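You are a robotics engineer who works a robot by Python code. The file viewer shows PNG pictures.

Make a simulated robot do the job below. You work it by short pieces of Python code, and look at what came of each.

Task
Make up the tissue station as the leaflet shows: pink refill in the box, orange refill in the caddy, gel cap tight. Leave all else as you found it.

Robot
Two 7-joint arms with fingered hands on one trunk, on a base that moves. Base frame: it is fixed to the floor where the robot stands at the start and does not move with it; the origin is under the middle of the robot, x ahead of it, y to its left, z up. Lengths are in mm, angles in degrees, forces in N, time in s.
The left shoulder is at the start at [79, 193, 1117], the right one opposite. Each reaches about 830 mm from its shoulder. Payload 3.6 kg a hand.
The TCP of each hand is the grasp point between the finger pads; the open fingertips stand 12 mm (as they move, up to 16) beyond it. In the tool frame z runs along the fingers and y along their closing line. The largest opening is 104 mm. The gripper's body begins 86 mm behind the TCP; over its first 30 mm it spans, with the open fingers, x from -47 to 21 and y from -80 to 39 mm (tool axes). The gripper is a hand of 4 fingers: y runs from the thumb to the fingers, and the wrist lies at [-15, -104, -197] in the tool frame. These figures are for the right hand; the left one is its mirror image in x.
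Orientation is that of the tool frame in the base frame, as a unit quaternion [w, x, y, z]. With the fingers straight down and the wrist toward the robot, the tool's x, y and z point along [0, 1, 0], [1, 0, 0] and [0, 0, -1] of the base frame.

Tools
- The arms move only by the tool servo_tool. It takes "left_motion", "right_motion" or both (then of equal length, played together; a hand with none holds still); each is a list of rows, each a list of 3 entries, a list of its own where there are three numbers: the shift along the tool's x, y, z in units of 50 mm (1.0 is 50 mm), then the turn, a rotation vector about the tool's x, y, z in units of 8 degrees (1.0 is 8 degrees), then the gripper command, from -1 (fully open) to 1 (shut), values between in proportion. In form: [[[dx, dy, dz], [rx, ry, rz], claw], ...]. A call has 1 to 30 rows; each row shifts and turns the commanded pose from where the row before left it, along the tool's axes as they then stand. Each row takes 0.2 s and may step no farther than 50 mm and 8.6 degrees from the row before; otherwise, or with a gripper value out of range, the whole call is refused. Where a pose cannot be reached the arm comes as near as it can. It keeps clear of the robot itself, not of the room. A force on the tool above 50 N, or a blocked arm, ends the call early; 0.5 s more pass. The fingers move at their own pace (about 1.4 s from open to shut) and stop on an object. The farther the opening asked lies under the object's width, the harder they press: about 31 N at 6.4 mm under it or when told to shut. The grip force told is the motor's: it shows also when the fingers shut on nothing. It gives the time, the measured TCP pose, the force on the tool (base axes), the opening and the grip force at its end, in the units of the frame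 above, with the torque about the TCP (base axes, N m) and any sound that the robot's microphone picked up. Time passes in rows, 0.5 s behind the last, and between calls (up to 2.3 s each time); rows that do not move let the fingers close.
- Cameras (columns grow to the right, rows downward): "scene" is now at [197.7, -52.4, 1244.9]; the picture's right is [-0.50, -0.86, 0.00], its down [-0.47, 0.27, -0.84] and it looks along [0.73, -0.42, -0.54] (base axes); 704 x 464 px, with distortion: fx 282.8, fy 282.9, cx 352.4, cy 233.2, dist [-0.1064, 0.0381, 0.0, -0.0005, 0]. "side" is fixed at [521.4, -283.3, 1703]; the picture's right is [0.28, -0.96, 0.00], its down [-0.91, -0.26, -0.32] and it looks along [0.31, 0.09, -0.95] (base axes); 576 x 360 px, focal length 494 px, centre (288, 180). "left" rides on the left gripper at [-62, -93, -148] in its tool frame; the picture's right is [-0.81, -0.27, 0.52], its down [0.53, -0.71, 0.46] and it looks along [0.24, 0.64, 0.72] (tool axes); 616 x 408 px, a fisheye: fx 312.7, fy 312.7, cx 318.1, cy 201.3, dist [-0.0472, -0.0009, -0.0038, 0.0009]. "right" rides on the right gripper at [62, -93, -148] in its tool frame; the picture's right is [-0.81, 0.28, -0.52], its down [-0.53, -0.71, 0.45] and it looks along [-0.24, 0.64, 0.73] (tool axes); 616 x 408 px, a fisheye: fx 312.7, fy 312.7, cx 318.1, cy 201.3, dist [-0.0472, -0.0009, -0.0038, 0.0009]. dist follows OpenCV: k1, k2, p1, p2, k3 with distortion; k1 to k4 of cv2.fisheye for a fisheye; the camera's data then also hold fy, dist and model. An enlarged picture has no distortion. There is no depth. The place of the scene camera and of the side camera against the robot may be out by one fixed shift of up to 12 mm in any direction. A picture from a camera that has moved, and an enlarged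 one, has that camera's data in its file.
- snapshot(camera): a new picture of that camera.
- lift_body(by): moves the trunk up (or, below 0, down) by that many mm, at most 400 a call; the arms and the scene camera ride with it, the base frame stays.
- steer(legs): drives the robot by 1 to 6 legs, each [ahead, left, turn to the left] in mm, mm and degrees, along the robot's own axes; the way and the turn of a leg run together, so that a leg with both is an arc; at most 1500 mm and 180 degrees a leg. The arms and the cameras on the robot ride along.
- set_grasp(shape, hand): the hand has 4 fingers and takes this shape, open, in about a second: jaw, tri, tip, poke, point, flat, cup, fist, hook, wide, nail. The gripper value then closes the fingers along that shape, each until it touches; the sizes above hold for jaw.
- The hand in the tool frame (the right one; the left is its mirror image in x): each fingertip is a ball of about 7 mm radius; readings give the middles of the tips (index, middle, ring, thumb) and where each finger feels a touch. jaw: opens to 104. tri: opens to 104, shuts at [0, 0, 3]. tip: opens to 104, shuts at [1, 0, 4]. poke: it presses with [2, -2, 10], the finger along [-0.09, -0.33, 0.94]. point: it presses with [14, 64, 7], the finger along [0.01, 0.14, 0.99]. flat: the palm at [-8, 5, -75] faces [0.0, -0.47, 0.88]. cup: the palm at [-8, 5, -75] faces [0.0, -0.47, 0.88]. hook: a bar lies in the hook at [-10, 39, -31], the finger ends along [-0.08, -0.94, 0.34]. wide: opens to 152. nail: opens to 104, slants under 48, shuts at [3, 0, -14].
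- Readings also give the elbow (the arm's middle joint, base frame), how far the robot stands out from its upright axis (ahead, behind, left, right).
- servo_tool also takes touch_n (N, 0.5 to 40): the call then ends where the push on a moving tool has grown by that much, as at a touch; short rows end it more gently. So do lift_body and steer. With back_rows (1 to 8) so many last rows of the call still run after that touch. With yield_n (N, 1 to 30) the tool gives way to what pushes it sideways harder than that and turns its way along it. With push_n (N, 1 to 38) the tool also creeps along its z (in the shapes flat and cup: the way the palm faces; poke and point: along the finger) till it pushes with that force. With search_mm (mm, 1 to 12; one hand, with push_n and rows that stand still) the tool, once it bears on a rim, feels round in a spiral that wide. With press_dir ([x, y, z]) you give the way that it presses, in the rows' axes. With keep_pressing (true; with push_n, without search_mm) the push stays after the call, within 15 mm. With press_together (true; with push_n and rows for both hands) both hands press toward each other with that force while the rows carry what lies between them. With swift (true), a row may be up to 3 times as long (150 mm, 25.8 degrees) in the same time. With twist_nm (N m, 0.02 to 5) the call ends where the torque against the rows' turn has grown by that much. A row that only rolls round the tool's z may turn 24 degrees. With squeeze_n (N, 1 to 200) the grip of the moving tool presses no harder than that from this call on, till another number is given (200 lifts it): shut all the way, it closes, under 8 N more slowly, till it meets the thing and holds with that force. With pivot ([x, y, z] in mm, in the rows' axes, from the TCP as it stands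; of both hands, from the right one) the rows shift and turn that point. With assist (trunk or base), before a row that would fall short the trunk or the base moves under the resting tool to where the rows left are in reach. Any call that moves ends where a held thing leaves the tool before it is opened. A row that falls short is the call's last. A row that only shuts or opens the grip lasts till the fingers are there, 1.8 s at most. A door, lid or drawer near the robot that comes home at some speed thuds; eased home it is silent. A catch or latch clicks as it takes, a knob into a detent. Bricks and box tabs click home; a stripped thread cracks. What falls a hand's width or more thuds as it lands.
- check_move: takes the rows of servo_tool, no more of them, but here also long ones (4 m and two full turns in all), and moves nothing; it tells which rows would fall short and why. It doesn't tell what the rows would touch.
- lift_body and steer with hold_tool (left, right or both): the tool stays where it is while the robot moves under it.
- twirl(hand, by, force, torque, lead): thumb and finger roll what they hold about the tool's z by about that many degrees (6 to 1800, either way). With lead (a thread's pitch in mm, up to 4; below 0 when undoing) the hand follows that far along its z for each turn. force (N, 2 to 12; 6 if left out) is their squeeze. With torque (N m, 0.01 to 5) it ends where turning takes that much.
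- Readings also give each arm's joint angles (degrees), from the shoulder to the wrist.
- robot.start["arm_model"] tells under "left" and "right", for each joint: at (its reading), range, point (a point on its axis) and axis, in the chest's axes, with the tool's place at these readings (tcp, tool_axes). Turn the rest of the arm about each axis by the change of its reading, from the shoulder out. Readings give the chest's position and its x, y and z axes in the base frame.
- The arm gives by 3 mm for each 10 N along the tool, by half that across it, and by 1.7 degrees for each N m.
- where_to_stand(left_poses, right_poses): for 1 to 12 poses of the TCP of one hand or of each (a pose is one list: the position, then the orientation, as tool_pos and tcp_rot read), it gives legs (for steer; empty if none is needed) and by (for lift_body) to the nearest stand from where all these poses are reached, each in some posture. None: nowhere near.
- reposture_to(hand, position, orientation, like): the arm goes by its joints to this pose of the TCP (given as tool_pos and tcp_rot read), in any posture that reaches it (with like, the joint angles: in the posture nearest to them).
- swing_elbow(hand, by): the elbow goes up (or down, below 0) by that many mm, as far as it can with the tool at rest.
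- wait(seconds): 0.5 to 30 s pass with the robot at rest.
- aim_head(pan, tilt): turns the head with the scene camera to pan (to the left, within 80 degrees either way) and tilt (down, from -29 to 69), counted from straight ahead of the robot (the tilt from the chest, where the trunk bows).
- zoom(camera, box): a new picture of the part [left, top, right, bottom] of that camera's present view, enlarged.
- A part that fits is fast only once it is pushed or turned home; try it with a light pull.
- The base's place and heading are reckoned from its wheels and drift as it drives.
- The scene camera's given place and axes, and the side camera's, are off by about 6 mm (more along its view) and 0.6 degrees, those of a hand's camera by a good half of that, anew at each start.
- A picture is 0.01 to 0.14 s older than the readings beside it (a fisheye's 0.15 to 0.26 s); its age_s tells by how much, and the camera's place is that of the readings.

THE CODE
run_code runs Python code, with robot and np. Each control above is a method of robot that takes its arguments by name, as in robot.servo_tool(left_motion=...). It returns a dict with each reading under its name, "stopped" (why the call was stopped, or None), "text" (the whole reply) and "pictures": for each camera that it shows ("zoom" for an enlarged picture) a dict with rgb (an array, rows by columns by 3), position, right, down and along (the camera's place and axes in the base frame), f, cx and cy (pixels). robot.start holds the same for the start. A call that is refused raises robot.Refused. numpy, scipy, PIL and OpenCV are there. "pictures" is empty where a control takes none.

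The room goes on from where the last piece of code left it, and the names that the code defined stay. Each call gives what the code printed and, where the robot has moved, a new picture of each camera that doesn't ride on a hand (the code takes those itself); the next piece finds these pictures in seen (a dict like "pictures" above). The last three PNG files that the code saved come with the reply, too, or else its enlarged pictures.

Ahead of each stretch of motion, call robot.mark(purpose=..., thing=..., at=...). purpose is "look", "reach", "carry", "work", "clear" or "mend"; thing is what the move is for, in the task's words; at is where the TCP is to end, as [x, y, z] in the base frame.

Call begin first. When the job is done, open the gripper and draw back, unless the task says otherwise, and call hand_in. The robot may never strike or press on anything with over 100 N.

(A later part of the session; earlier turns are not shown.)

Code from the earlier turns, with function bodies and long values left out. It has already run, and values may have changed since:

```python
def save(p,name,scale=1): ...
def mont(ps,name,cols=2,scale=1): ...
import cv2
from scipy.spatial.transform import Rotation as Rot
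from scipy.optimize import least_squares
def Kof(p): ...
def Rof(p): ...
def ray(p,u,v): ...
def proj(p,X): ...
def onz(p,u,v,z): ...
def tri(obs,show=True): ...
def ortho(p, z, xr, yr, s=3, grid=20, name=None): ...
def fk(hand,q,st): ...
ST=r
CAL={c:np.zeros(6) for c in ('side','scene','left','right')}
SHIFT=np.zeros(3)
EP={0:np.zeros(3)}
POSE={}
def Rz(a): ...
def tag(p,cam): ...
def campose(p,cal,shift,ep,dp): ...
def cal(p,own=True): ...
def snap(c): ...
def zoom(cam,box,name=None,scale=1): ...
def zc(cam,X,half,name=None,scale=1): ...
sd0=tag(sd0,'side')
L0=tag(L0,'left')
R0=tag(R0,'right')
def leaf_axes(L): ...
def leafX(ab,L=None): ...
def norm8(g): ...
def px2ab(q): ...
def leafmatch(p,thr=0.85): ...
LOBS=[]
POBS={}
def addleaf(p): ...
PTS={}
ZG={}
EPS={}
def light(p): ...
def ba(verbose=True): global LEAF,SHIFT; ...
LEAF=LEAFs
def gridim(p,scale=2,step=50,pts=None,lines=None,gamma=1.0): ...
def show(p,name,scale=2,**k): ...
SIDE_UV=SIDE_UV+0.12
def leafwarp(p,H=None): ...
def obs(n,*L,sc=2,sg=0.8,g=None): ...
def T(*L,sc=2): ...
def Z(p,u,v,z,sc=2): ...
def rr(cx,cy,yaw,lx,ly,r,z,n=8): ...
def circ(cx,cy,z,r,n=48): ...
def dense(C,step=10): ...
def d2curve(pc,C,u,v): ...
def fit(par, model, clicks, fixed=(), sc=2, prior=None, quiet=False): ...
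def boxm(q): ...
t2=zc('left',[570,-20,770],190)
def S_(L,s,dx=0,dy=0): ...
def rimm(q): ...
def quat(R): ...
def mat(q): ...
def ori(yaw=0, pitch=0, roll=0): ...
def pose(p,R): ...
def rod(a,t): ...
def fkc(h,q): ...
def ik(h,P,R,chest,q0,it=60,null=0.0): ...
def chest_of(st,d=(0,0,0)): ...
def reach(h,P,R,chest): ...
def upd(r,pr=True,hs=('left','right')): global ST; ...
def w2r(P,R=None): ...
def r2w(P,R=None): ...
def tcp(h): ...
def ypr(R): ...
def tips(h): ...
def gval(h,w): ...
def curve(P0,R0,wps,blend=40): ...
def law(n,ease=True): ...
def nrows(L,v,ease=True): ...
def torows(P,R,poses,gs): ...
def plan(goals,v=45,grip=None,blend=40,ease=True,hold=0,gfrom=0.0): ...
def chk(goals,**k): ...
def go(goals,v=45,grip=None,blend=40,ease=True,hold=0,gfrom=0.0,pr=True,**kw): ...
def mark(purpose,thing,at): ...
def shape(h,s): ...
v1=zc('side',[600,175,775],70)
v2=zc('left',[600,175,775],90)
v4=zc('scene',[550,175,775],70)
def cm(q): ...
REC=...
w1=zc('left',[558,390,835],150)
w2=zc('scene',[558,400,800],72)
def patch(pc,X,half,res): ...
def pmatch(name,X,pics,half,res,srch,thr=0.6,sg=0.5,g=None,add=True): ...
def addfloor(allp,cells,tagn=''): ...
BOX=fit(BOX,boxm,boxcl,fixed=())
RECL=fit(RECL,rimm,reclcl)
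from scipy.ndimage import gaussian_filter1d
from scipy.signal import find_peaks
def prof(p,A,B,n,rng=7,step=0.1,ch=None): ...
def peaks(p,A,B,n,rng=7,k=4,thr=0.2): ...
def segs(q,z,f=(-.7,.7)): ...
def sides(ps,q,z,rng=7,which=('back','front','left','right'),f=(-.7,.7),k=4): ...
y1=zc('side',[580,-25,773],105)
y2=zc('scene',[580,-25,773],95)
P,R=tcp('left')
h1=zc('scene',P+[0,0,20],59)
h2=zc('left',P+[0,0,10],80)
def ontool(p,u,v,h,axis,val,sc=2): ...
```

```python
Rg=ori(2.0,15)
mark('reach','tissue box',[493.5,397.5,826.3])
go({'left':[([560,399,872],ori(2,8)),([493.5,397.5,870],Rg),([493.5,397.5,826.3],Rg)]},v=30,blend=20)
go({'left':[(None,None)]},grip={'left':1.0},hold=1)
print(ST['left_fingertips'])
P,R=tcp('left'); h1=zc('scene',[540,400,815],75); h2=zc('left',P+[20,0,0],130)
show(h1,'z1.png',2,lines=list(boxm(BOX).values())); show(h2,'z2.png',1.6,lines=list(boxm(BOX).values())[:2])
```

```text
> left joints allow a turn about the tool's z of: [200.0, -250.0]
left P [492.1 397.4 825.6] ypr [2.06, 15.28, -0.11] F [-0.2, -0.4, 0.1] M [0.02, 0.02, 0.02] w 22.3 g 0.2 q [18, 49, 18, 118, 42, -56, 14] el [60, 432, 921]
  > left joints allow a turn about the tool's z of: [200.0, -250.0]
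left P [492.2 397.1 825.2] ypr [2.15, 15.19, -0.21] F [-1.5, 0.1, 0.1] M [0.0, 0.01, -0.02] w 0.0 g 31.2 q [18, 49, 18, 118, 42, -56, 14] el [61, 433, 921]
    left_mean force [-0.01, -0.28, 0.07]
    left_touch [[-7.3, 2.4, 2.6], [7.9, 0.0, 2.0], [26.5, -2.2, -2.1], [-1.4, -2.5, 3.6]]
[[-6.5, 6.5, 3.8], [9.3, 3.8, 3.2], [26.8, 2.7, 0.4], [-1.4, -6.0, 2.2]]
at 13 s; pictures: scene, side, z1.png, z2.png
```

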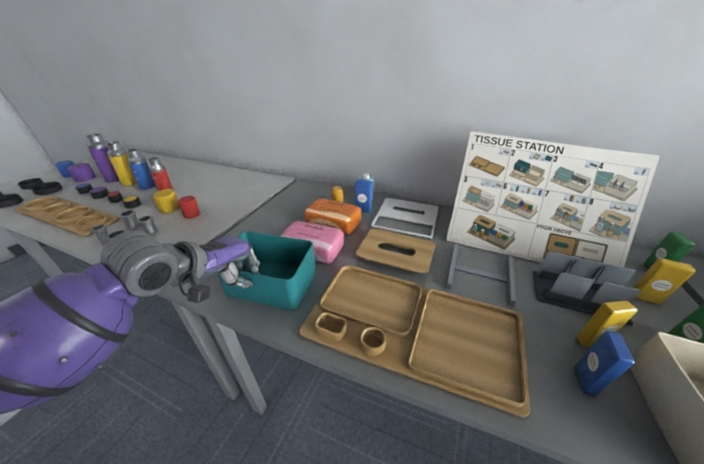

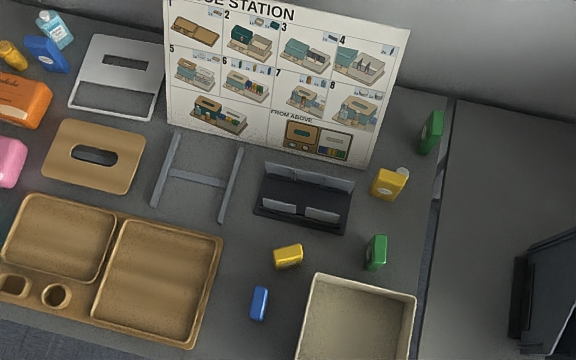

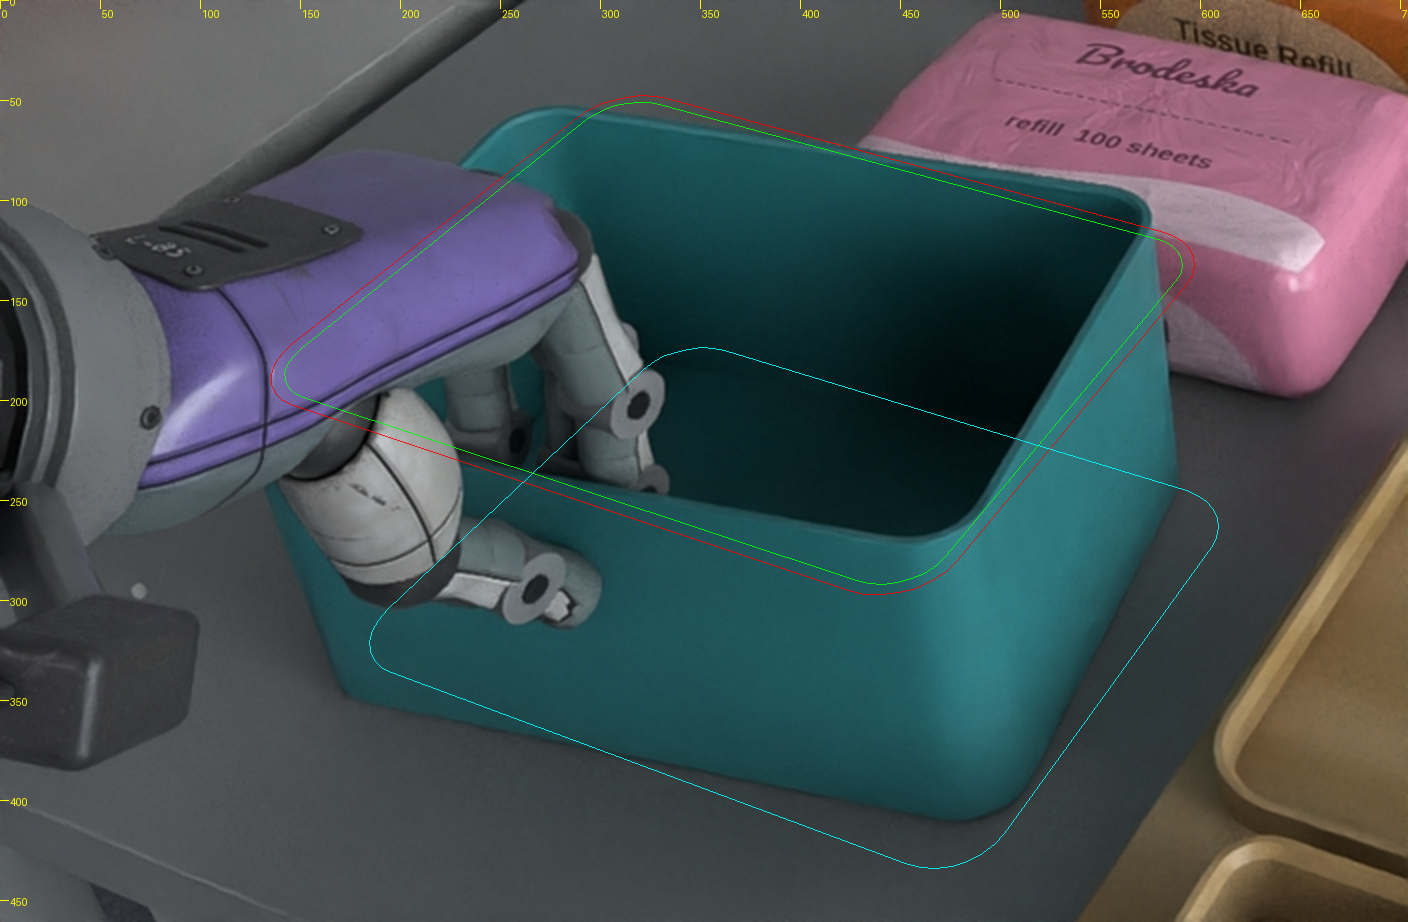

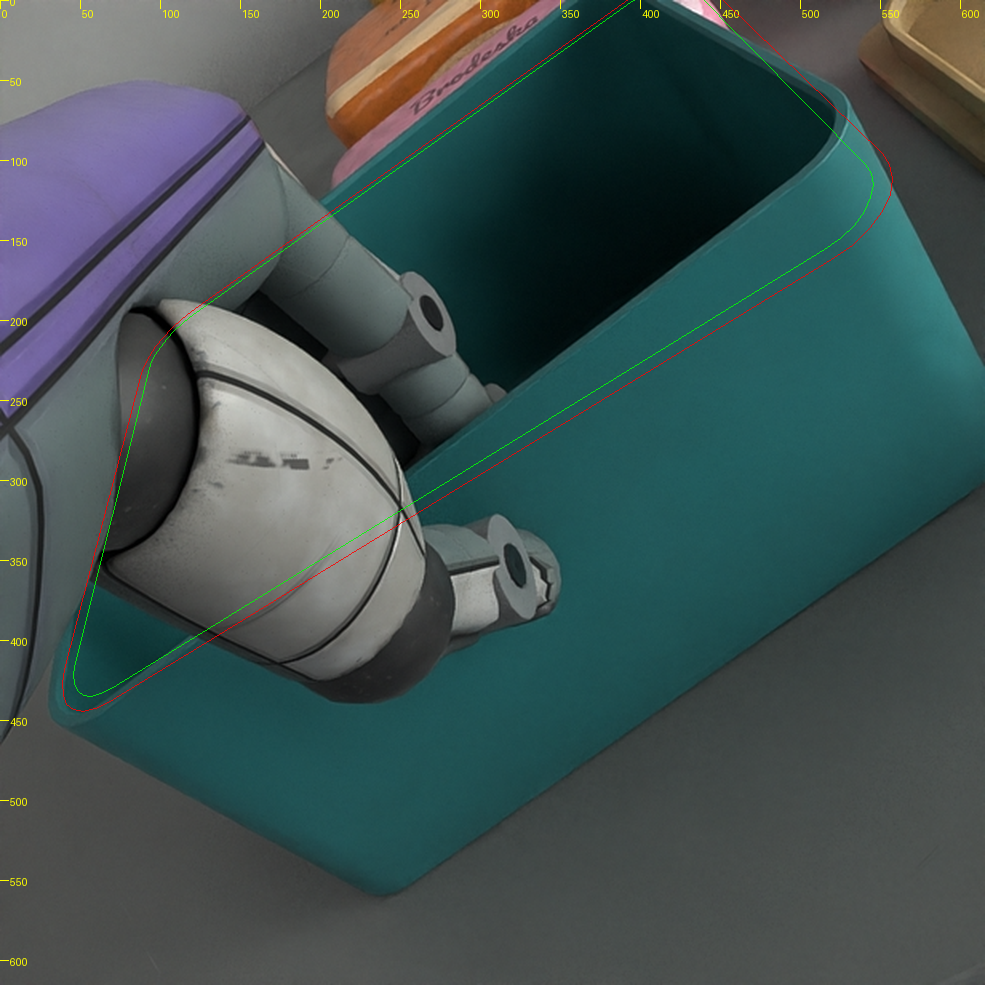

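```python
mark('carry','tissue box',[492,397,880])
P,R=tcp('left')
go({'left':[(P+[0,0,55],None)]},v=15,hold=2)
print(ST['left_fingertips'])
h1=zc('scene',[545,405,860],75); h2=zc('left',[540,400,870],150)
show(h1,'z1.png',2,gamma=.8); show(h2,'z2.png',2,gamma=.8)
```

```text
> left joints allow a turn about the tool's z of: [200.0, -70.0]
left P [493.2 398.5 881.7] ypr [2.14, 15.27, -0.12] F [0.1, -0.3, -3.1] M [-0.02, 0.12, -0.01] w 0.0 g 31.2 q [21, 54, 22, 121, 47, -64, 18] el [75, 451, 940]
    left_mean force [0.11, 0.05, -2.12]
    left_touch [[-6.3, 2.3, 2.1], [10.2, 0.0, 2.2], [26.0, -3.2, -1.9], [-1.2, -2.6, 3.1]]
[[-6.2, 7.5, 4.5], [11.2, 3.7, 3.2], [26.9, 1.5, -0.2], [-0.8, -5.7, 2.4]]
at 14 s; pictures: scene, side, z1.png, z2.png
```

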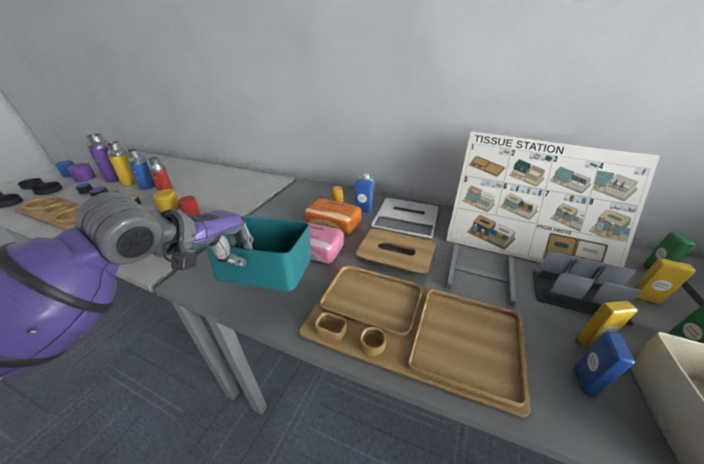

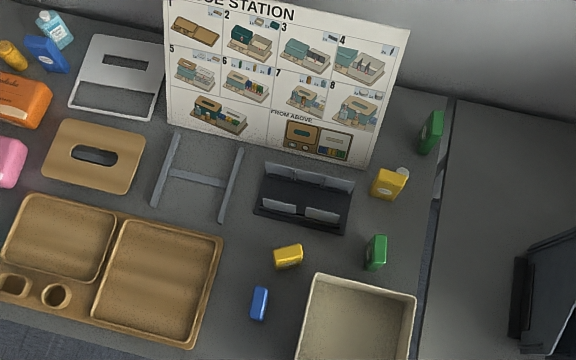

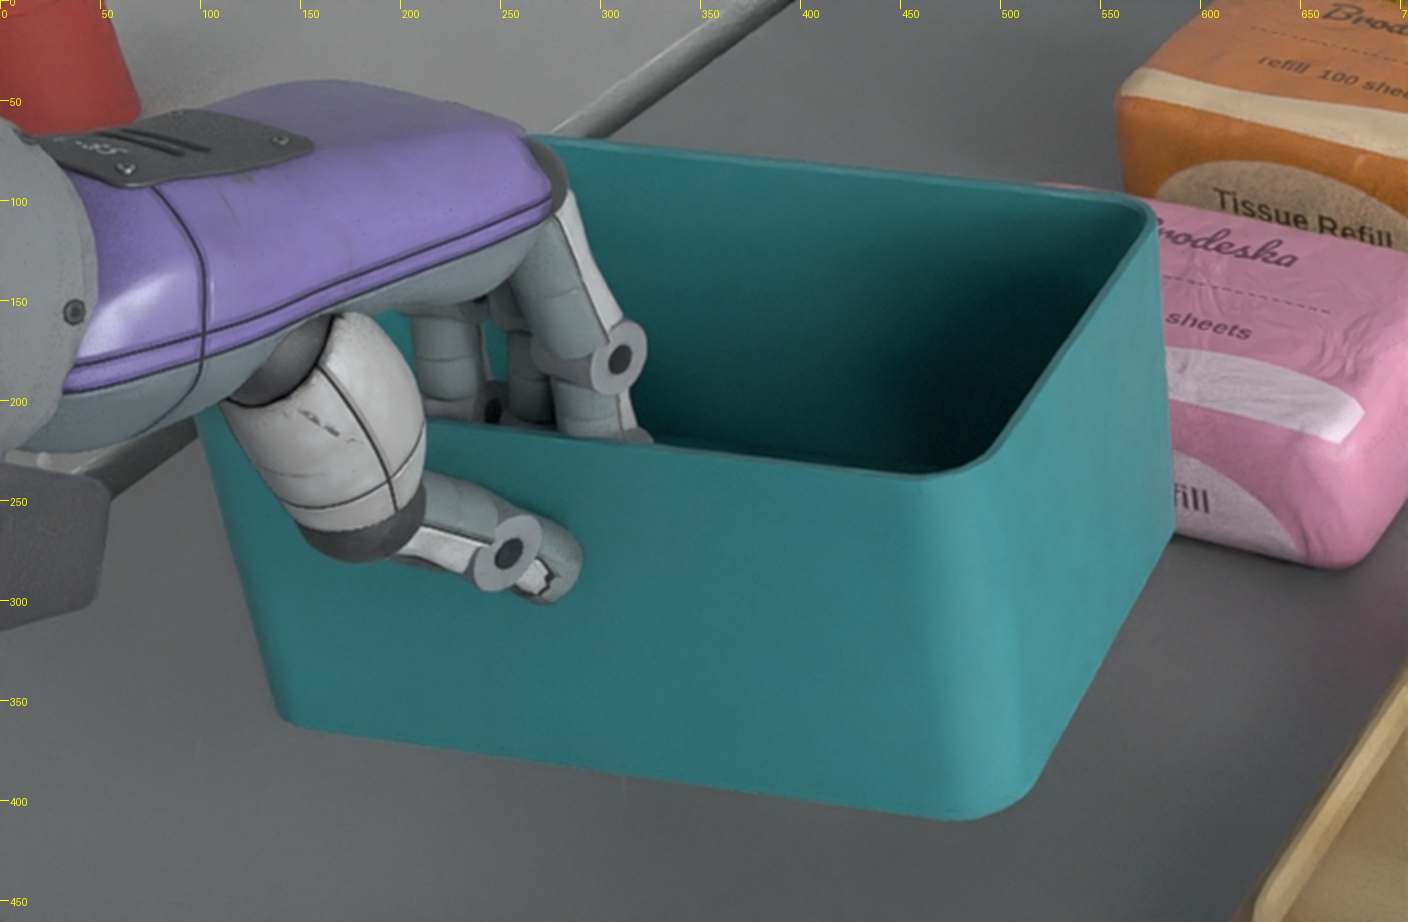

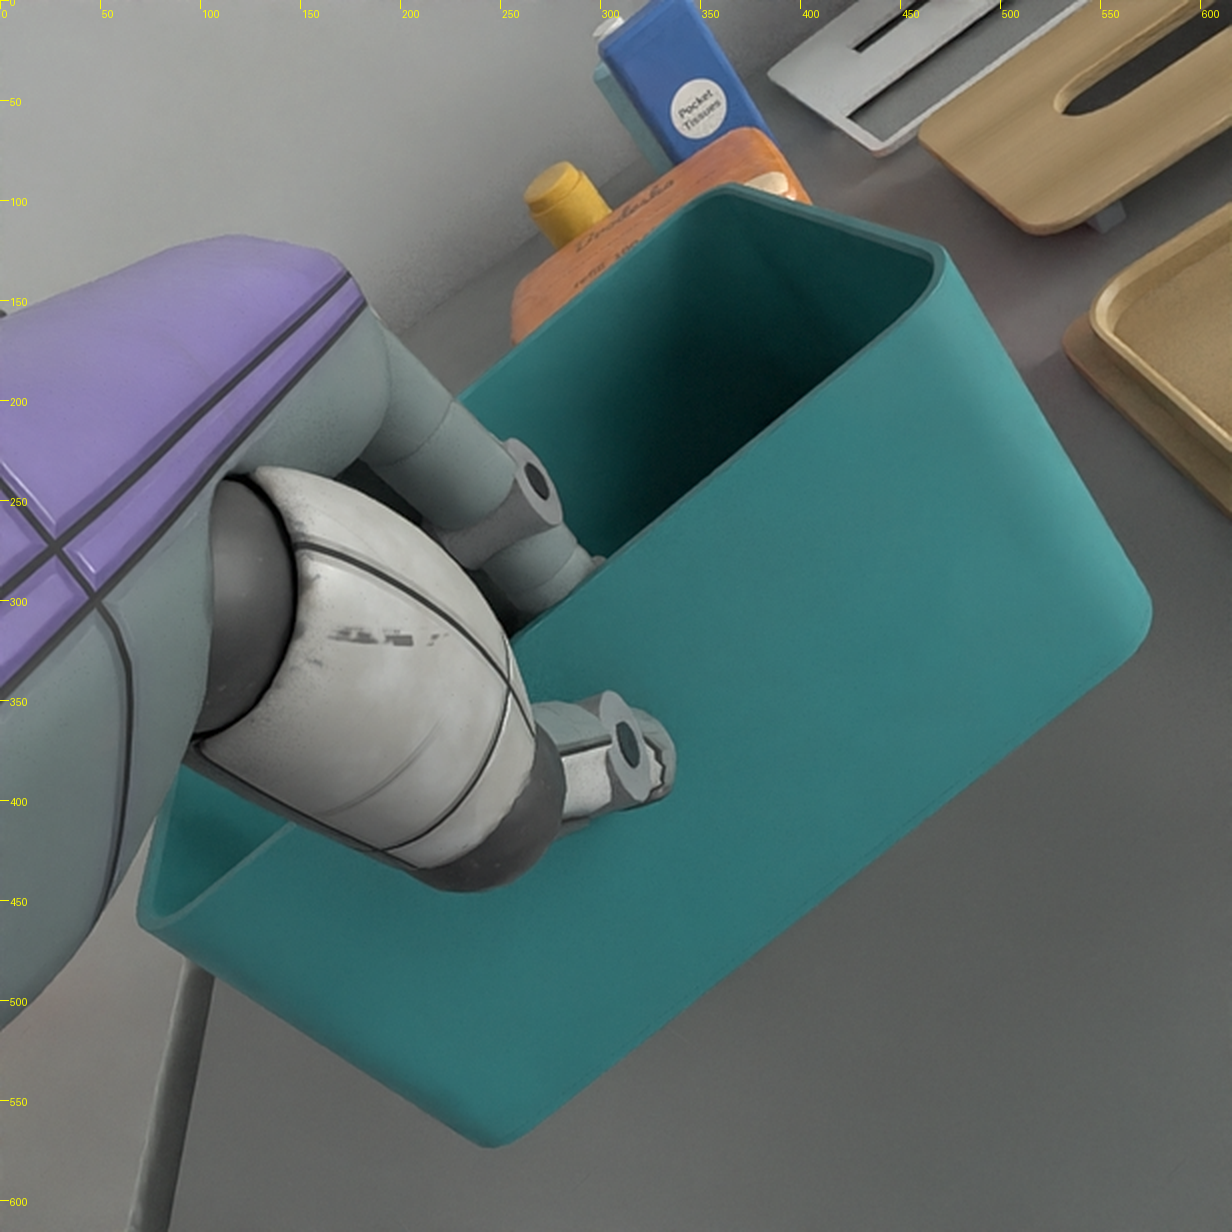

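```python
def R6(q): return Rot.from_euler('ZYX',[q['a'],q.get('b',0),q.get('c',0)],degrees=True).as_matrix()
def place(q,loc):
    return {k:np.array(v,float)@R6(q).T+[q['x'],q['y'],q['z']] for k,v in loc.items()}
def snapclicks(q,model,clicks,sc=2,rng=2.5):
    M=model(q); out=[]
    for p,c,L in clicks:
        C=np.array(M[c],float)
        if C.ndim==1: out.append((p,c,L)); continue
        pc=cal(p); uv=proj(pc,dense(C,3)); L2=[]; img=p['rgb'].astype(np.float32)
        for u,v in np.array(L,float)/sc:
            i=np.hypot(*(uv-[u,v]).T).argmin(); t=uv[min(i+1,len(uv)-1)]-uv[max(i-1,0)]; t/=np.linalg.norm(t)+1e-9; n=np.array([-t[1],t[0]])
            o=np.arange(-rng-2,rng+2.01,.1); s=np.arange(-3,3.1,1.); X=(np.array([u,v])-.5+s[:,None,None]*t+o[None,:,None]*n).astype(np.float32)
            v_=cv2.remap(img,X[...,0],X[...,1],cv2.INTER_CUBIC).mean(0); g=np.linalg.norm(gaussian_filter1d(v_,6,axis=0,order=1,mode='nearest'),axis=1)
            pk,_=find_peaks(g); pk=[j for j in pk if abs(o[j])<=rng]
            if pk:
                j=max(pk,key=lambda j:g[j]*np.exp(-(o[j]/(1.5*rng))**2)); L2.append(tuple((np.array([u,v])+o[j]*n)*sc))
            else: L2.append((u*sc,v*sc))
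        out.append((p,c,L2))
    return out
def fits(par,model,clicks,**k):
    q=fit(par,model,clicks,quiet=True,**k); return fit(q,model,snapclicks(q,model,clicks,k.get('sc',2)),**k)
BOXL=dict(top=rr(0,0,0,132.3,182,16,87.4),inn=rr(0,0,0,126.3,176,13,87.4),bot=rr(0,0,0,132.3,182,16,0))
bm=lambda q:place(q,BOXL)
B6=fits(dict(x=555,y=412,z=805,a=12,b=5,c=0),bm,[
 (h1,'top',[(600,139),(800,160),(1000,181),(1120,194)]),(h1,'inn',[(480,423),(700,447),(920,474),(1040,378),(1100,285)]),(h1,'bot',[(330,729),(600,766),(880,811),(960,821),(1100,671),(1150,580)]),
 (h2,'top',[(500,361),(650,234),(725,183),(850,218),(920,237),(150,853),(136,912)]),(h2,'inn',[(620,549),(800,394),(900,308),(220,883)]),(h2,'bot',[(495,1147),(700,998),(900,838),(1100,678)])])
def inhand(h,q):
    P,R=tcp(h); return R.T@(np.array([q['x'],q['y'],q['z']])-P),R.T@R6(q)
def handfor(ih,X,Ro):
    R=Ro@ih[1].T; return np.array(X,float)-R@ih[0],R
IH=inhand('left',B6); Pt,Rt=handfor(IH,[RECL['x'],RECL['y'],800],Rz(1.9)); print(Pt,ypr(Rt))
show(h1,'z1.png',1.2,lines=list(bm(B6).values()))
chk({'left':[(Pt,Rt)]},v=30)
```

```text
x=551.93(0.5) y=409.76(0.3) z=808.78(0.2) a=13.39(0.4) b=6.74(0.2) c=-1.11(0.2)
  res px [-1.7 -2.6 -4.8 -3.9  4.9  5.4  5.8  0.8 -0.8  2.1  2.4  3.1  2.5 -4.8 -6.2  1.9  1.7 -0.   0.4  0.6  0.5 -1.2 -1.1 -0.2 -1.8 -3.  -8.  -7.1 -7.2 -7.2]
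[534.7 177.3 865.4] [-10.23, 21.65, 2.46]
10 rows: every row is in reach
left fingertips at the last pose, as now bent (base frame): [[541.0, 169.0, 863.0], [541.0, 187.0, 864.0], [541.0, 203.0, 866.0], [529.0, 177.0, 860.0]]
at 14 s; pictures: scene, side, z1.png
```

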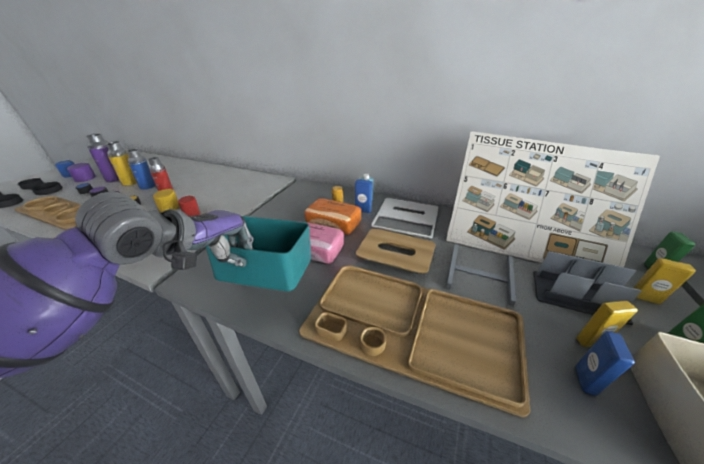

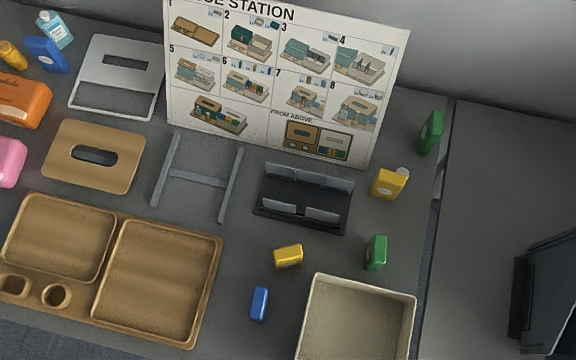

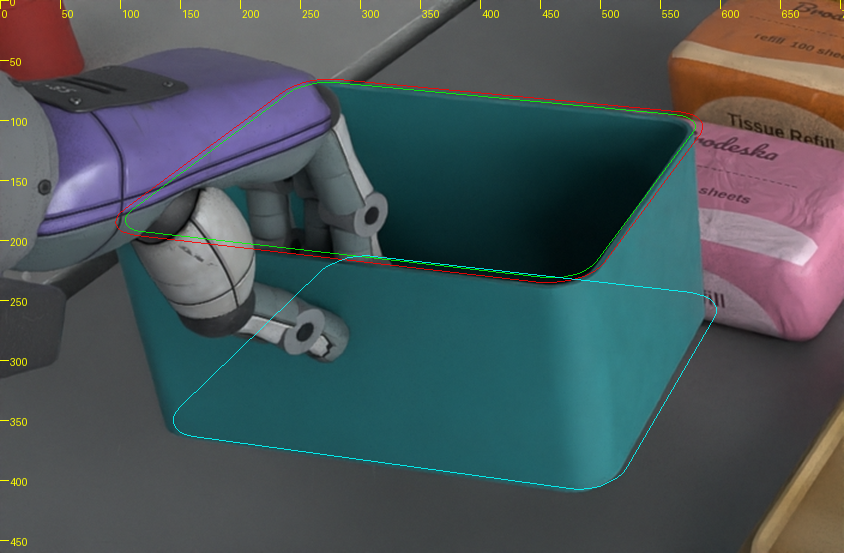

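```python
h1b=zc('scene',[545,405,860],75); h2b=zc('left',[540,400,870],150)
print('change scene',np.abs(cv2.GaussianBlur(h1b['rgb'].astype(np.float32)-h1['rgb'],(0,0),1.5)).max(),'left',np.abs(cv2.GaussianBlur(h2b['rgb'].astype(np.float32)-h2['rgb'],(0,0),1.5)).max())
pl=zc('left',[930,-50,850],110); print(addleaf(pl)); 
P0=PTS
for n,uv in (('cwBL',(848,118)),('cwFL',(878,140))): print(n,proj(cal(h2),PTS[n])*2)
ba(False); print({c:np.round(v,2).tolist() for c,v in CAL.items()},SHIFT); print([(k[0],np.round(v,2).tolist()) for k,v in POSE.items()])
cl=[(h1,'top',[(600,139),(800,160),(1000,181),(1120,194)]),(h1,'inn',[(480,423),(700,447),(920,474),(1040,378),(1100,285)]),(h1,'bot',[(330,729),(600,766),(880,811),(960,821),(1100,671),(1150,580)]),
 (h2,'top',[(500,361),(650,234),(725,183),(850,218),(920,237),(150,853),(136,912)]),(h2,'inn',[(620,549),(800,394),(900,308),(220,883)]),(h2,'bot',[(495,1147),(700,998),(900,838),(1100,678)])]
fits(B6,bm,cl); fits(B6,bm,cl[:3]); fits(B6,bm,cl[3:])
```

```text
change scene 12.60787 left 10.630714
66
cwBL [838.4 123.8]
cwFL [881.  154.2]
{'side': [-0.36, -0.51, 0.04, 4.09, 0.46, 1.02], 'scene': [0.12, -0.3, -0.29, 2.82, -0.29, 16.1], 'left': [-0.29, -0.25, 0.17, -1.1, -1.0, -1.94], 'right': [-0.02, 0.12, -0.07, -0.07, -0.43, -6.84]} [-1.5 -2.8 -5.4]
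[('left', [-0.01, 0.05, -0.02, 0.08, 0.04, 0.81]), ('right', [-0.0, 0.0, -0.0, -0.0, -0.01, -0.05]), ('scene', [-0.03, -0.0, -0.0, 0.03, -0.09, -0.05]), ('scene', [0.03, -0.0, 0.0, -0.01, 0.09, 0.08]), ('left', [-0.09, -0.04, 0.03, 0.45, -2.33, -1.19]), ('left', [0.11, -0.02, 0.0, -0.7, 1.01, 0.04])]
x=551.62(0.2) y=411.75(0.2) z=810.19(0.2) a=14.19(0.2) b=6.22(0.1) c=-0.13(0.1)
  res px [-0.4 -0.6 -2.2 -0.8  0.2  0.4  0.3 -0.1 -0.1 -0.8 -0.7 -0.1 -0.5 -1.8 -2.  -0.6  0.2  0.1  1.1  1.   0.1 -0.3  0.8  1.  -1.   0.4 -0.7 -0.4 -0.2  0. ]
x=552.77(0.8) y=414.00(0.5) z=808.53(0.7) a=14.39(0.3) b=6.28(0.1) c=0.22(0.2)
  res px [ 0.   0.3 -1.   0.7  0.2  0.1 -0.3 -0.   0.2 -0.  -0.1  0.2  0.  -0.1 -0.1]
x=551.67(0.2) y=411.52(0.2) z=810.26(0.2) a=14.30(0.3) b=6.17(0.1) c=-0.05(0.2)
  res px [-0.7  0.1 -0.2  0.4  0.1  0.4  0.2  0.7  0.8 -1.2  0.3 -0.1 -0.4 -0.2  0.1]
at 14 s; pictures: 151_zoom.png, 153_zoom.png, 155_zoom.png
```

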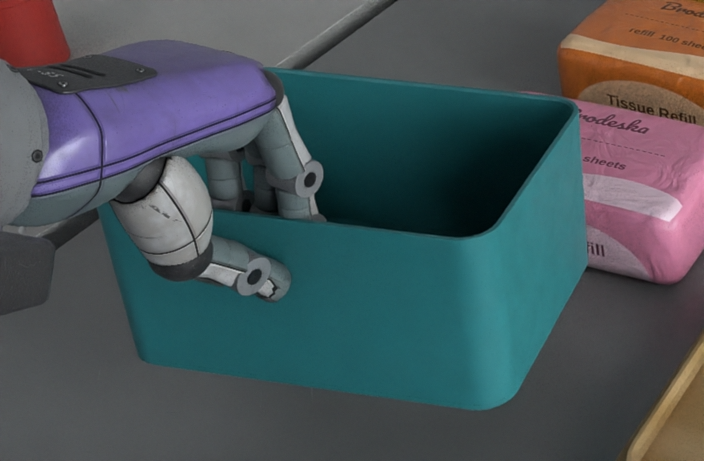

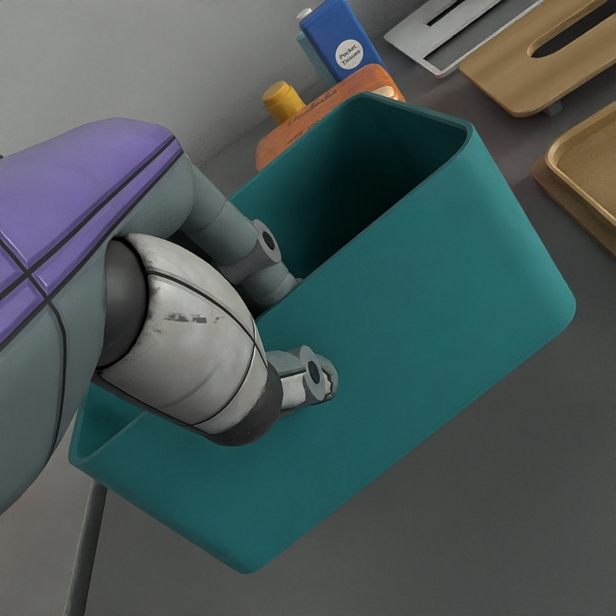

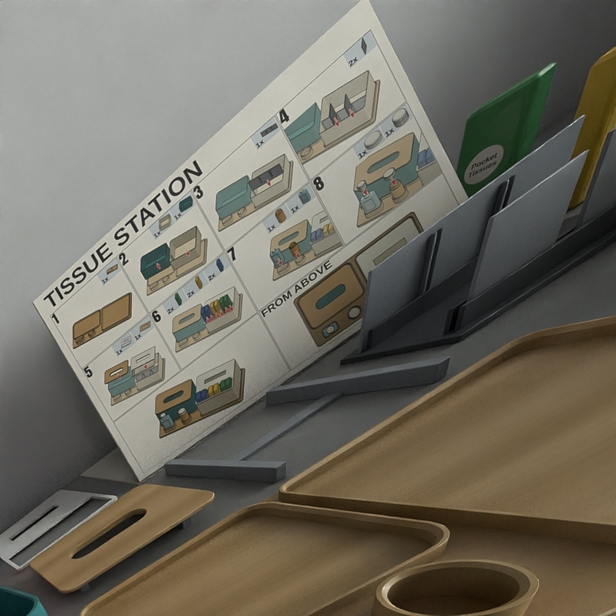

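```python
print('fk vs reading',fk('left',ST['left_joint angles'],ST)[0],ST['left_tool_pos'])
DQ={'left':np.zeros(7),'right':np.zeros(7)}; JAC={}
def jac_for(h,q,st,C):
    _,_,pts,ax=fkc(h,q); c,A=chest_of(st); pts=pts@A.T+c; ax=ax@A.T
    return np.vstack([ax.T,np.cross(ax,np.array(C)-pts).T*np.pi/180])   # deg, mm per deg, base axes
for p,q in ((L0,robot.start['left_joint angles']),(R0,robot.start['right_joint angles']),(w1,[59,54,-6,99,50,-82,13]),(h2,ST['left_joint angles'])):
    JAC[p['key']]=jac_for(p['cam'],q,robot.start,p['position'])
_tag=tag
def tag(p,cam):
    p=_tag(p,cam)
    if cam in DQ and p['key'] not in JAC: JAC[p['key']]=jac_for(cam,ST[cam+'_joint angles'],ST,p['position'])
    return p
def dpose(p,dp,dq):
    if p['cam'] in DQ and p['key'] in JAC:
        e=JAC[p['key']]@dq[p['cam']]; R=Rof(p); return dp+np.r_[-R@e[:3],R@e[3:]]
    return dp
def cal(p,own=True):
    if p.get('calibrated'): p=p['raw']
    R,C=campose(p,CAL[p['cam']],SHIFT,EP[p['ep']],dpose(p,POSE.get(p['key'],np.zeros(6)) if own else np.zeros(6),DQ))
    q=dict(p); q.update(position=C,right=R[0],down=R[1],along=R[2],calibrated=True,raw=p); return q
FLOORSG=100.; PSG=[.05]*3+[.7]*3; QSG=0.3; TZ=[]
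def ba(verbose=True):
    global SHIFT,LEAF
    cams=list(CAL); eps=[e for e in EP if e>0]
    pics=[o[0] for o in LOBS]+[o[0] for L in POBS.values() for o in L]
    keys=sorted({p['key'] for p in pics if p['cam']!='side'},key=str); names=list(POBS)
    for n in names:
        if n not in PTS: PTS[n]=tri([(cal(p),u,v) for p,u,v,s in POBS[n]],False)
    x0=np.concatenate([CAL[c] for c in cams]+[SHIFT,LEAF,DQ['left'],DQ['right']]+[EP[e] for e in eps]+[POSE.get(k,np.zeros(6)) for k in keys]+[PTS[n] for n in names])
    def unpack(x):
        i=0; C={}
        for c in cams: C[c]=x[i:i+6]; i+=6
        sh=x[i:i+3]; L=x[i+3:i+9]; D={'left':x[i+9:i+16],'right':x[i+16:i+23]}; i+=23; E={0:np.zeros(3)}
        for e in eps: E[e]=x[i:i+3]; i+=3
        P={}
        for k in keys: P[k]=x[i:i+6]; i+=6
        X={}
        for n in names: X[n]=x[i:i+3]; i+=3
        return C,sh,L,D,E,P,X
    memo={}
    def res(x,rep=False):
        C,sh,L,D,E,P,X=unpack(x); out=[]; cache={}
        def cp(p):
            k=p['key']
            if k not in cache:
                dp=P.get(k,np.zeros(6)); sig=(k,C[p['cam']].tobytes(),sh.tobytes() if p['cam']=='scene' else 0,E[p['ep']].tobytes(),dp.tobytes(),D[p['cam']].tobytes() if p['cam'] in D else 0)
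                if sig not in memo: memo[sig]=campose(p,C[p['cam']],sh,E[p['ep']],dpose(p,dp,D))
                cache[k]=memo[sig]
            R,c=cache[k]; q=dict(p); q.update(position=c,right=R[0],down=R[1],along=R[2]); return q
        s=cp(sd0); d=np.c_[(SIDE_UV-[s['cx'],s['cy']])/s['f'],np.ones(len(SIDE_UV))]@Rof(s)
        o,u,w=leaf_axes(L); n=np.cross(u,w); A=s['position']+d*(((o-s['position'])@n)/(d@n))[:,None]
        for p,idx,uv in LOBS:
            e=proj(cp(p),A[idx])-uv; out.append(e.ravel()/0.3)
            if rep and np.sqrt((e**2).mean())>0.35: print(p['cam'],p['ep'],len(idx),'rms px %.2f'%np.sqrt((e**2).mean()))
        for n_ in names:
            ee=[]
            for p,u_,v_,sg in POBS[n_]:
                e=proj(cp(p),X[n_])-[u_,v_]; out.append(e/sg); ee.append(np.hypot(*e))
            if rep and max(ee)>1.6: print(n_,X[n_],np.array(ee))
        for g in sorted(set(ZG.values())):
            zz=np.array([X[n_][2] for n_ in names if ZG.get(n_)==g])
            if len(zz):
                out.append((zz-zz.mean())/0.15)
                if g=='floor': out.append([zz.mean()/FLOORSG])
                if rep: print(g,'z %.1f'%zz.mean(),end='; ')
        for c in cams: out.append(C[c]/({'side':[.45]*3+[8,8,9],'scene':[.45]*3+[4,4,8]}.get(c,[.25]*3+[2,2,3])))
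        out.append(sh/6); out.append([(L[1]-72)/1,(L[2]-779)/1,L[5]/.1]); out.append(D['left']/QSG); out.append(D['right']/QSG)
        for k in keys: out.append(P[k]/(PSG if k[0]!='scene' else [.08]*3+[.7]*3))
        for e in eps: out.append((E[e]-EPS.get(e,np.zeros(3)))/[30,30,3])
        return np.concatenate([np.ravel(o) for o in out])
    s=least_squares(res,x0,loss='soft_l1',f_scale=2,x_scale='jac',max_nfev=25,ftol=1e-5)
    C,sh,L,D,E,P,X=unpack(s.x); CAL.update(C); SHIFT=sh; LEAF=L; EP.update(E); POSE.update(P); PTS.update(X); DQ.update(D)
    if verbose:
        res(s.x,True); print()
        print({c:np.round(v,2).tolist() for c,v in CAL.items()},'shift',SHIFT,'leaf',LEAF,'EP',{e:np.round(v,2).tolist() for e,v in EP.items() if e},'cost %.1f'%s.cost)
        print('DQ',{h:np.round(v,2).tolist() for h,v in DQ.items()}); print('POSE',[(k[0],np.round(P[k],2).tolist()) for k in keys][-8:])
        print('long divider',np.linalg.norm(PTS['ldL']-PTS['ldR']))
ba(); FLOORSG=1.; ba()
```

```text
fk vs reading [492.6 398.  882.1] [493.2, 398.5, 881.7]
cov z 768.9; div z 839.2; divb z 766.8; floor z -10.0; sdiv z 839.4; 
{'side': [-0.44, -0.5, 0.1, 4.13, 0.07, 1.71], 'scene': [0.08, -0.28, -0.27, 3.07, 0.48, 16.16], 'left': [-0.38, -0.17, 0.1, -0.67, -0.67, -0.85], 'right': [-0.01, 0.03, -0.01, 0.05, -0.29, -4.42]} shift [-0.1 -1.9 -5. ] leaf [893.7  72.  779.    1.6  29.9   0. ] EP {} cost 147.6
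DQ {'left': [0.11, -0.05, 0.03, -0.03, -0.0, -0.14, 0.09], 'right': [0.08, 0.06, 0.03, 0.09, 0.03, 0.1, 0.03]}
POSE [('left', [0.09, -0.02, -0.03, -0.57, 1.53, -0.24]), ('left', [-0.07, -0.0, 0.02, 0.42, -2.22, -1.02]), ('left', [-0.02, 0.02, 0.01, 0.05, 0.07, 1.48]), ('right', [-0.0, 0.0, -0.0, 0.01, -0.04, -0.2]), ('scene', [-0.03, -0.01, -0.0, 0.1, -0.06, -0.07]), ('scene', [0.03, 0.0, -0.01, -0.01, 0.07, 0.16])]
long divider 171.46449383109902
cwFL [865.3 275.3 773.7] [0.5 0.9 1.6]
cov z 773.7; div z 843.7; divb z 771.7; floor z -0.7; sdiv z 843.8; 
{'side': [-0.44, -0.51, 0.06, 2.87, 1.71, 1.22], 'scene': [0.07, -0.32, -0.3, 3.13, -0.03, 15.05], 'left': [-0.24, -0.12, 0.08, -0.57, -1.53, -2.94], 'right': [0.03, 0.04, -0.02, 0.11, -1.45, -7.02]} shift [ 0.4 -2.3 -3.7] leaf [887.3  72.  779.    1.6  29.9  -0. ] EP {} cost 150.9
DQ {'left': [0.25, -0.03, 0.04, 0.12, 0.14, -0.23, 0.11], 'right': [0.09, 0.11, 0.09, 0.11, 0.07, 0.11, 0.08]}
POSE [('left', [0.1, -0.01, -0.03, -0.58, 0.51, -0.19]), ('left', [-0.05, -0.02, 0.04, 0.97, -2.52, -1.33]), ('left', [-0.04, 0.02, -0.0, -0.34, 0.63, 1.46]), ('right', [0.0, 0.0, -0.0, 0.01, -0.17, -0.25]), ('scene', [-0.03, -0.01, -0.01, 0.1, -0.07, -0.07]), ('scene', [0.03, -0.0, -0.0, -0.01, 0.07, 0.15])]
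long divider 170.57148577400483
at 14 s; pictures: none, as the robot has not moved
```

```python
FLOORSG=4.; PSG=[.08]*3+[1.2]*3; ba()
s=cal(sd0); d=np.c_[(SIDE_UV-[s['cx'],s['cy']])/s['f'],np.ones(len(SIDE_UV))]@Rof(s); o,u,w=leaf_axes(LEAF); n=np.cross(u,w); AX3=s['position']+d*(((o-s['position'])@n)/(d@n))[:,None]
print('table',PTS['Hbot'])
sides([v1,v2,v4],RECL,779,k=4,rng=8)
sides([y1,y2,t2],REC,779,k=4,rng=8)
```

```text
cov z 770.9; div z 840.8; divb z 768.7; floor z -5.0; sdiv z 841.0; 
{'side': [-0.44, -0.47, 0.13, 3.4, 0.78, 3.06], 'scene': [0.07, -0.24, -0.27, 3.05, 0.52, 15.7], 'left': [-0.19, -0.1, 0.1, -0.28, -0.94, -1.43], 'right': [-0.0, 0.03, -0.01, -0.14, -0.88, -4.16]} shift [ 0.8 -2.3 -5. ] leaf [890.5  72.  779.    1.7  29.9  -0. ] EP {} cost 141.1
DQ {'left': [0.16, -0.03, 0.03, 0.06, 0.07, -0.11, 0.12], 'right': [0.08, 0.06, 0.09, 0.11, 0.04, 0.1, 0.04]}
POSE [('left', [0.11, -0.02, -0.04, -0.58, 0.99, -0.64]), ('left', [-0.08, -0.03, 0.05, 0.87, -2.28, -1.24]), ('left', [-0.04, 0.04, 0.01, -0.36, 0.42, 1.92]), ('right', [-0.0, 0.0, -0.0, -0.05, -0.31, -0.56]), ('scene', [-0.02, -0.01, -0.0, 0.09, -0.04, -0.05]), ('scene', [0.02, -0.0, -0.0, 0.0, 0.06, 0.14])]
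long divider 170.84947281298201
table [ 711.4 -108.   761.7]
back  side  slope  0.18 [(-6.9, 26), (-2.4, -52), (0.9, -16)]
back  left  slope  0.78 [(-7.1, 24), (-0.8, -32)]
back  scene slope  1.03 [(-6.6, 15), (0.3, -29)]
front side  slope -0.03 [(-2.2, 30), (-0.3, 26), (1.7, -54)]
front left  slope -0.24 [(-2.3, 20), (-1.1, 49), (1.0, -70), (3.2, 23)]
front scene slope -0.72 [(-2.5, 19), (-0.2, -45), (5.1, 24), (6.2, 12)]
left  side  slope  0.61 [(-7.6, 25), (-3.7, -65), (-1.9, -47)]
left  left  slope -0.22 [(-6.7, 68), (-5.4, -46), (-3.5, -72), (6.2, -20)]
left  scene slope  0.49 [(-6.7, 18), (-3.0, -40), (-1.3, -41)]
right side  slope -0.40 [(-1.7, 51), (-0.0, 35), (0.9, -48), (2.6, -26)]
right left  slope  0.96 [(-4.0, 24), (1.0, 80), (2.8, -103)]
right scene slope -0.06 [(-1.5, 57), (-0.0, 21), (0.8, -102)]
back  side  slope  0.18 [(-7.4, 18), (-4.4, 11), (-2.6, -42), (3.8, -15)]
back  scene slope  1.03 [(-7.2, 18), (-0.2, -17)]
back  left  slope  0.71 [(-7.1, 5), (-4.6, 4), (-1.5, -11)]
front side  slope  0.03 [(-3.1, 25), (-0.9, 30), (1.0, -36), (7.6, 13)]
front scene slope -0.59 [(-2.6, 38), (-0.2, -20), (5.3, -13)]
front left  slope  0.02 [(-3.1, 31), (-1.1, 32), (1.0, -43), (7.6, 30)]
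left  side  slope  0.38 [(-6.4, 24), (-4.0, 19), (-0.5, -42), (1.1, -27)]
left  scene slope  0.03 [(-3.1, 57), (-0.9, -39), (1.1, -60)]
left  left  slope  0.49 [(-7.2, 17), (-3.8, 12), (-0.4, -37)]
right side  slope -0.18 [(-5.6, -4), (-3.1, 17), (-0.1, -16), (7.7, 12)]
right scene slope  0.39 [(-5.2, 15), (-2.0, 35), (-0.1, -23), (3.9, -22)]
right left  slope  0.21 [(-5.2, 14), (-2.2, 24), (-0.3, -17), (5.6, -14)]
at 14 s; pictures: none, as the robot has not moved
```

```python
ZT=761.7
RECL.update(x=600.35,y=176.2,lx=139.7,ly=189.8,zt=781.7); REC.update(x=577.65,y=-26.2,lx=193.9,ly=185.7,zt=781.7)
BOXL=dict(top=rr(0,0,0,131.1,180.3,16,86.6),inn=rr(0,0,0,125.1,174.3,13,86.6),bot=rr(0,0,0,131.1,180.3,16,0))
B6=fits(B6,bm,cl)
def loc(p,pr=True):
    # pose of this camera from the leaflet; stored for all pictures taken at this rest
    m=leafmatch(p)
    if len(m)<6: print('no leaflet match',len(m)); return False
    idx=np.array(list(m)); uv=np.array(list(m.values())); raw=p['raw'] if p.get('calibrated') else p
    def res(x):
        R,C=campose(raw,CAL[p['cam']],SHIFT,EP[p['ep']],dpose(raw,x,DQ)); q=dict(raw); q.update(position=C,right=R[0],down=R[1],along=R[2])
        return np.r_[(proj(q,AX3[idx])-uv).ravel()/.3,x/([.15]*3+[2]*3)]
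    s=least_squares(res,np.zeros(6),loss='soft_l1',f_scale=2); POSE[p['key']]=s.x
    if pr: print('loc',p['cam'],len(m),'pts rms %.2f'%(np.sqrt((s.fun[:-6]**2).mean())*.3),np.round(s.x,2).tolist())
    return True
def locate(cam,half=None,X=(950,-110,880),pr=True):
    return loc(zc(cam,X,half or (110 if cam!='scene' else 120)),pr)
IH=inhand('left',B6); Pt,Rt=handfor(IH,[RECL['x'],RECL['y'],790],Rz(1.9)); print(Pt,ypr(Rt))
mark('carry','tissue box',Pt)
P,R=tcp('left')
go({'left':[(Pt+[0,5,24],Rt),(Pt,Rt)]},v=28,blend=14,hold=1)
locate('left')
h1=zc('scene',[600,176,820],90); h2=zc('left',[590,176,840],150); h3=zc('side',[600,176,830],95)
Pn,Rn=tcp('left'); X=Pn+Rn@IH[0]; e=Rot.from_matrix(Rn@IH[1]).as_euler('ZYX',degrees=True); B6=dict(x=X[0],y=X[1],z=X[2],a=e[0],b=e[1],c=e[2]); print(B6)
for k,p in enumerate((h1,h2,h3)): show(p,'z%d.png'%(k+1),2,gamma=.8)
```

```text
x=550.51(0.2) y=410.57(0.2) z=813.01(0.2) a=14.61(0.2) b=6.07(0.1) c=0.14(0.1)
  res px [ 1.   0.8 -0.8  0.9 -1.6 -1.4 -1.3  0.   0.6 -2.  -1.7 -0.9 -1.  -0.4 -0.2 -1.2 -0.3 -0.   0.6  0.1 -0.1 -0.1  1.7  1.8 -0.3  1.5  0.8  0.9  1.2  1.6]
[534.9 177.  852.1] [-10.96, 21.22, 1.13]
  > left joints allow a turn about the tool's z of: [230.0, -120.0]
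left P [535.5 178.8 853. ] ypr [-11.19, 21.19, 1.11] F [0.0, -0.8, -1.8] M [0.0, 0.16, -0.01] w 0.0 g 31.4 q [44, 37, -17, 128, 19, -68, 26] el [159, 374, 873]
    left_touch [[-5.5, 2.4, 2.4], [9.2, 0.1, 2.3], [26.1, -3.1, -2.2], [0.5, -2.4, 2.6]]
loc left 61 pts rms 0.04 [0.15, 0.07, -0.11, -0.27, 0.3, -0.81]
{'x': np.float64(600.9498433336839), 'y': np.float64(177.74302376819918), 'z': np.float64(790.8455119847431), 'a': np.float64(1.6537836730347544), 'b': np.float64(0.03490830694614987), 'c': np.float64(-0.015313755721225807)}
at 17 s; pictures: scene, side, z1.png, z2.png, z3.png
```

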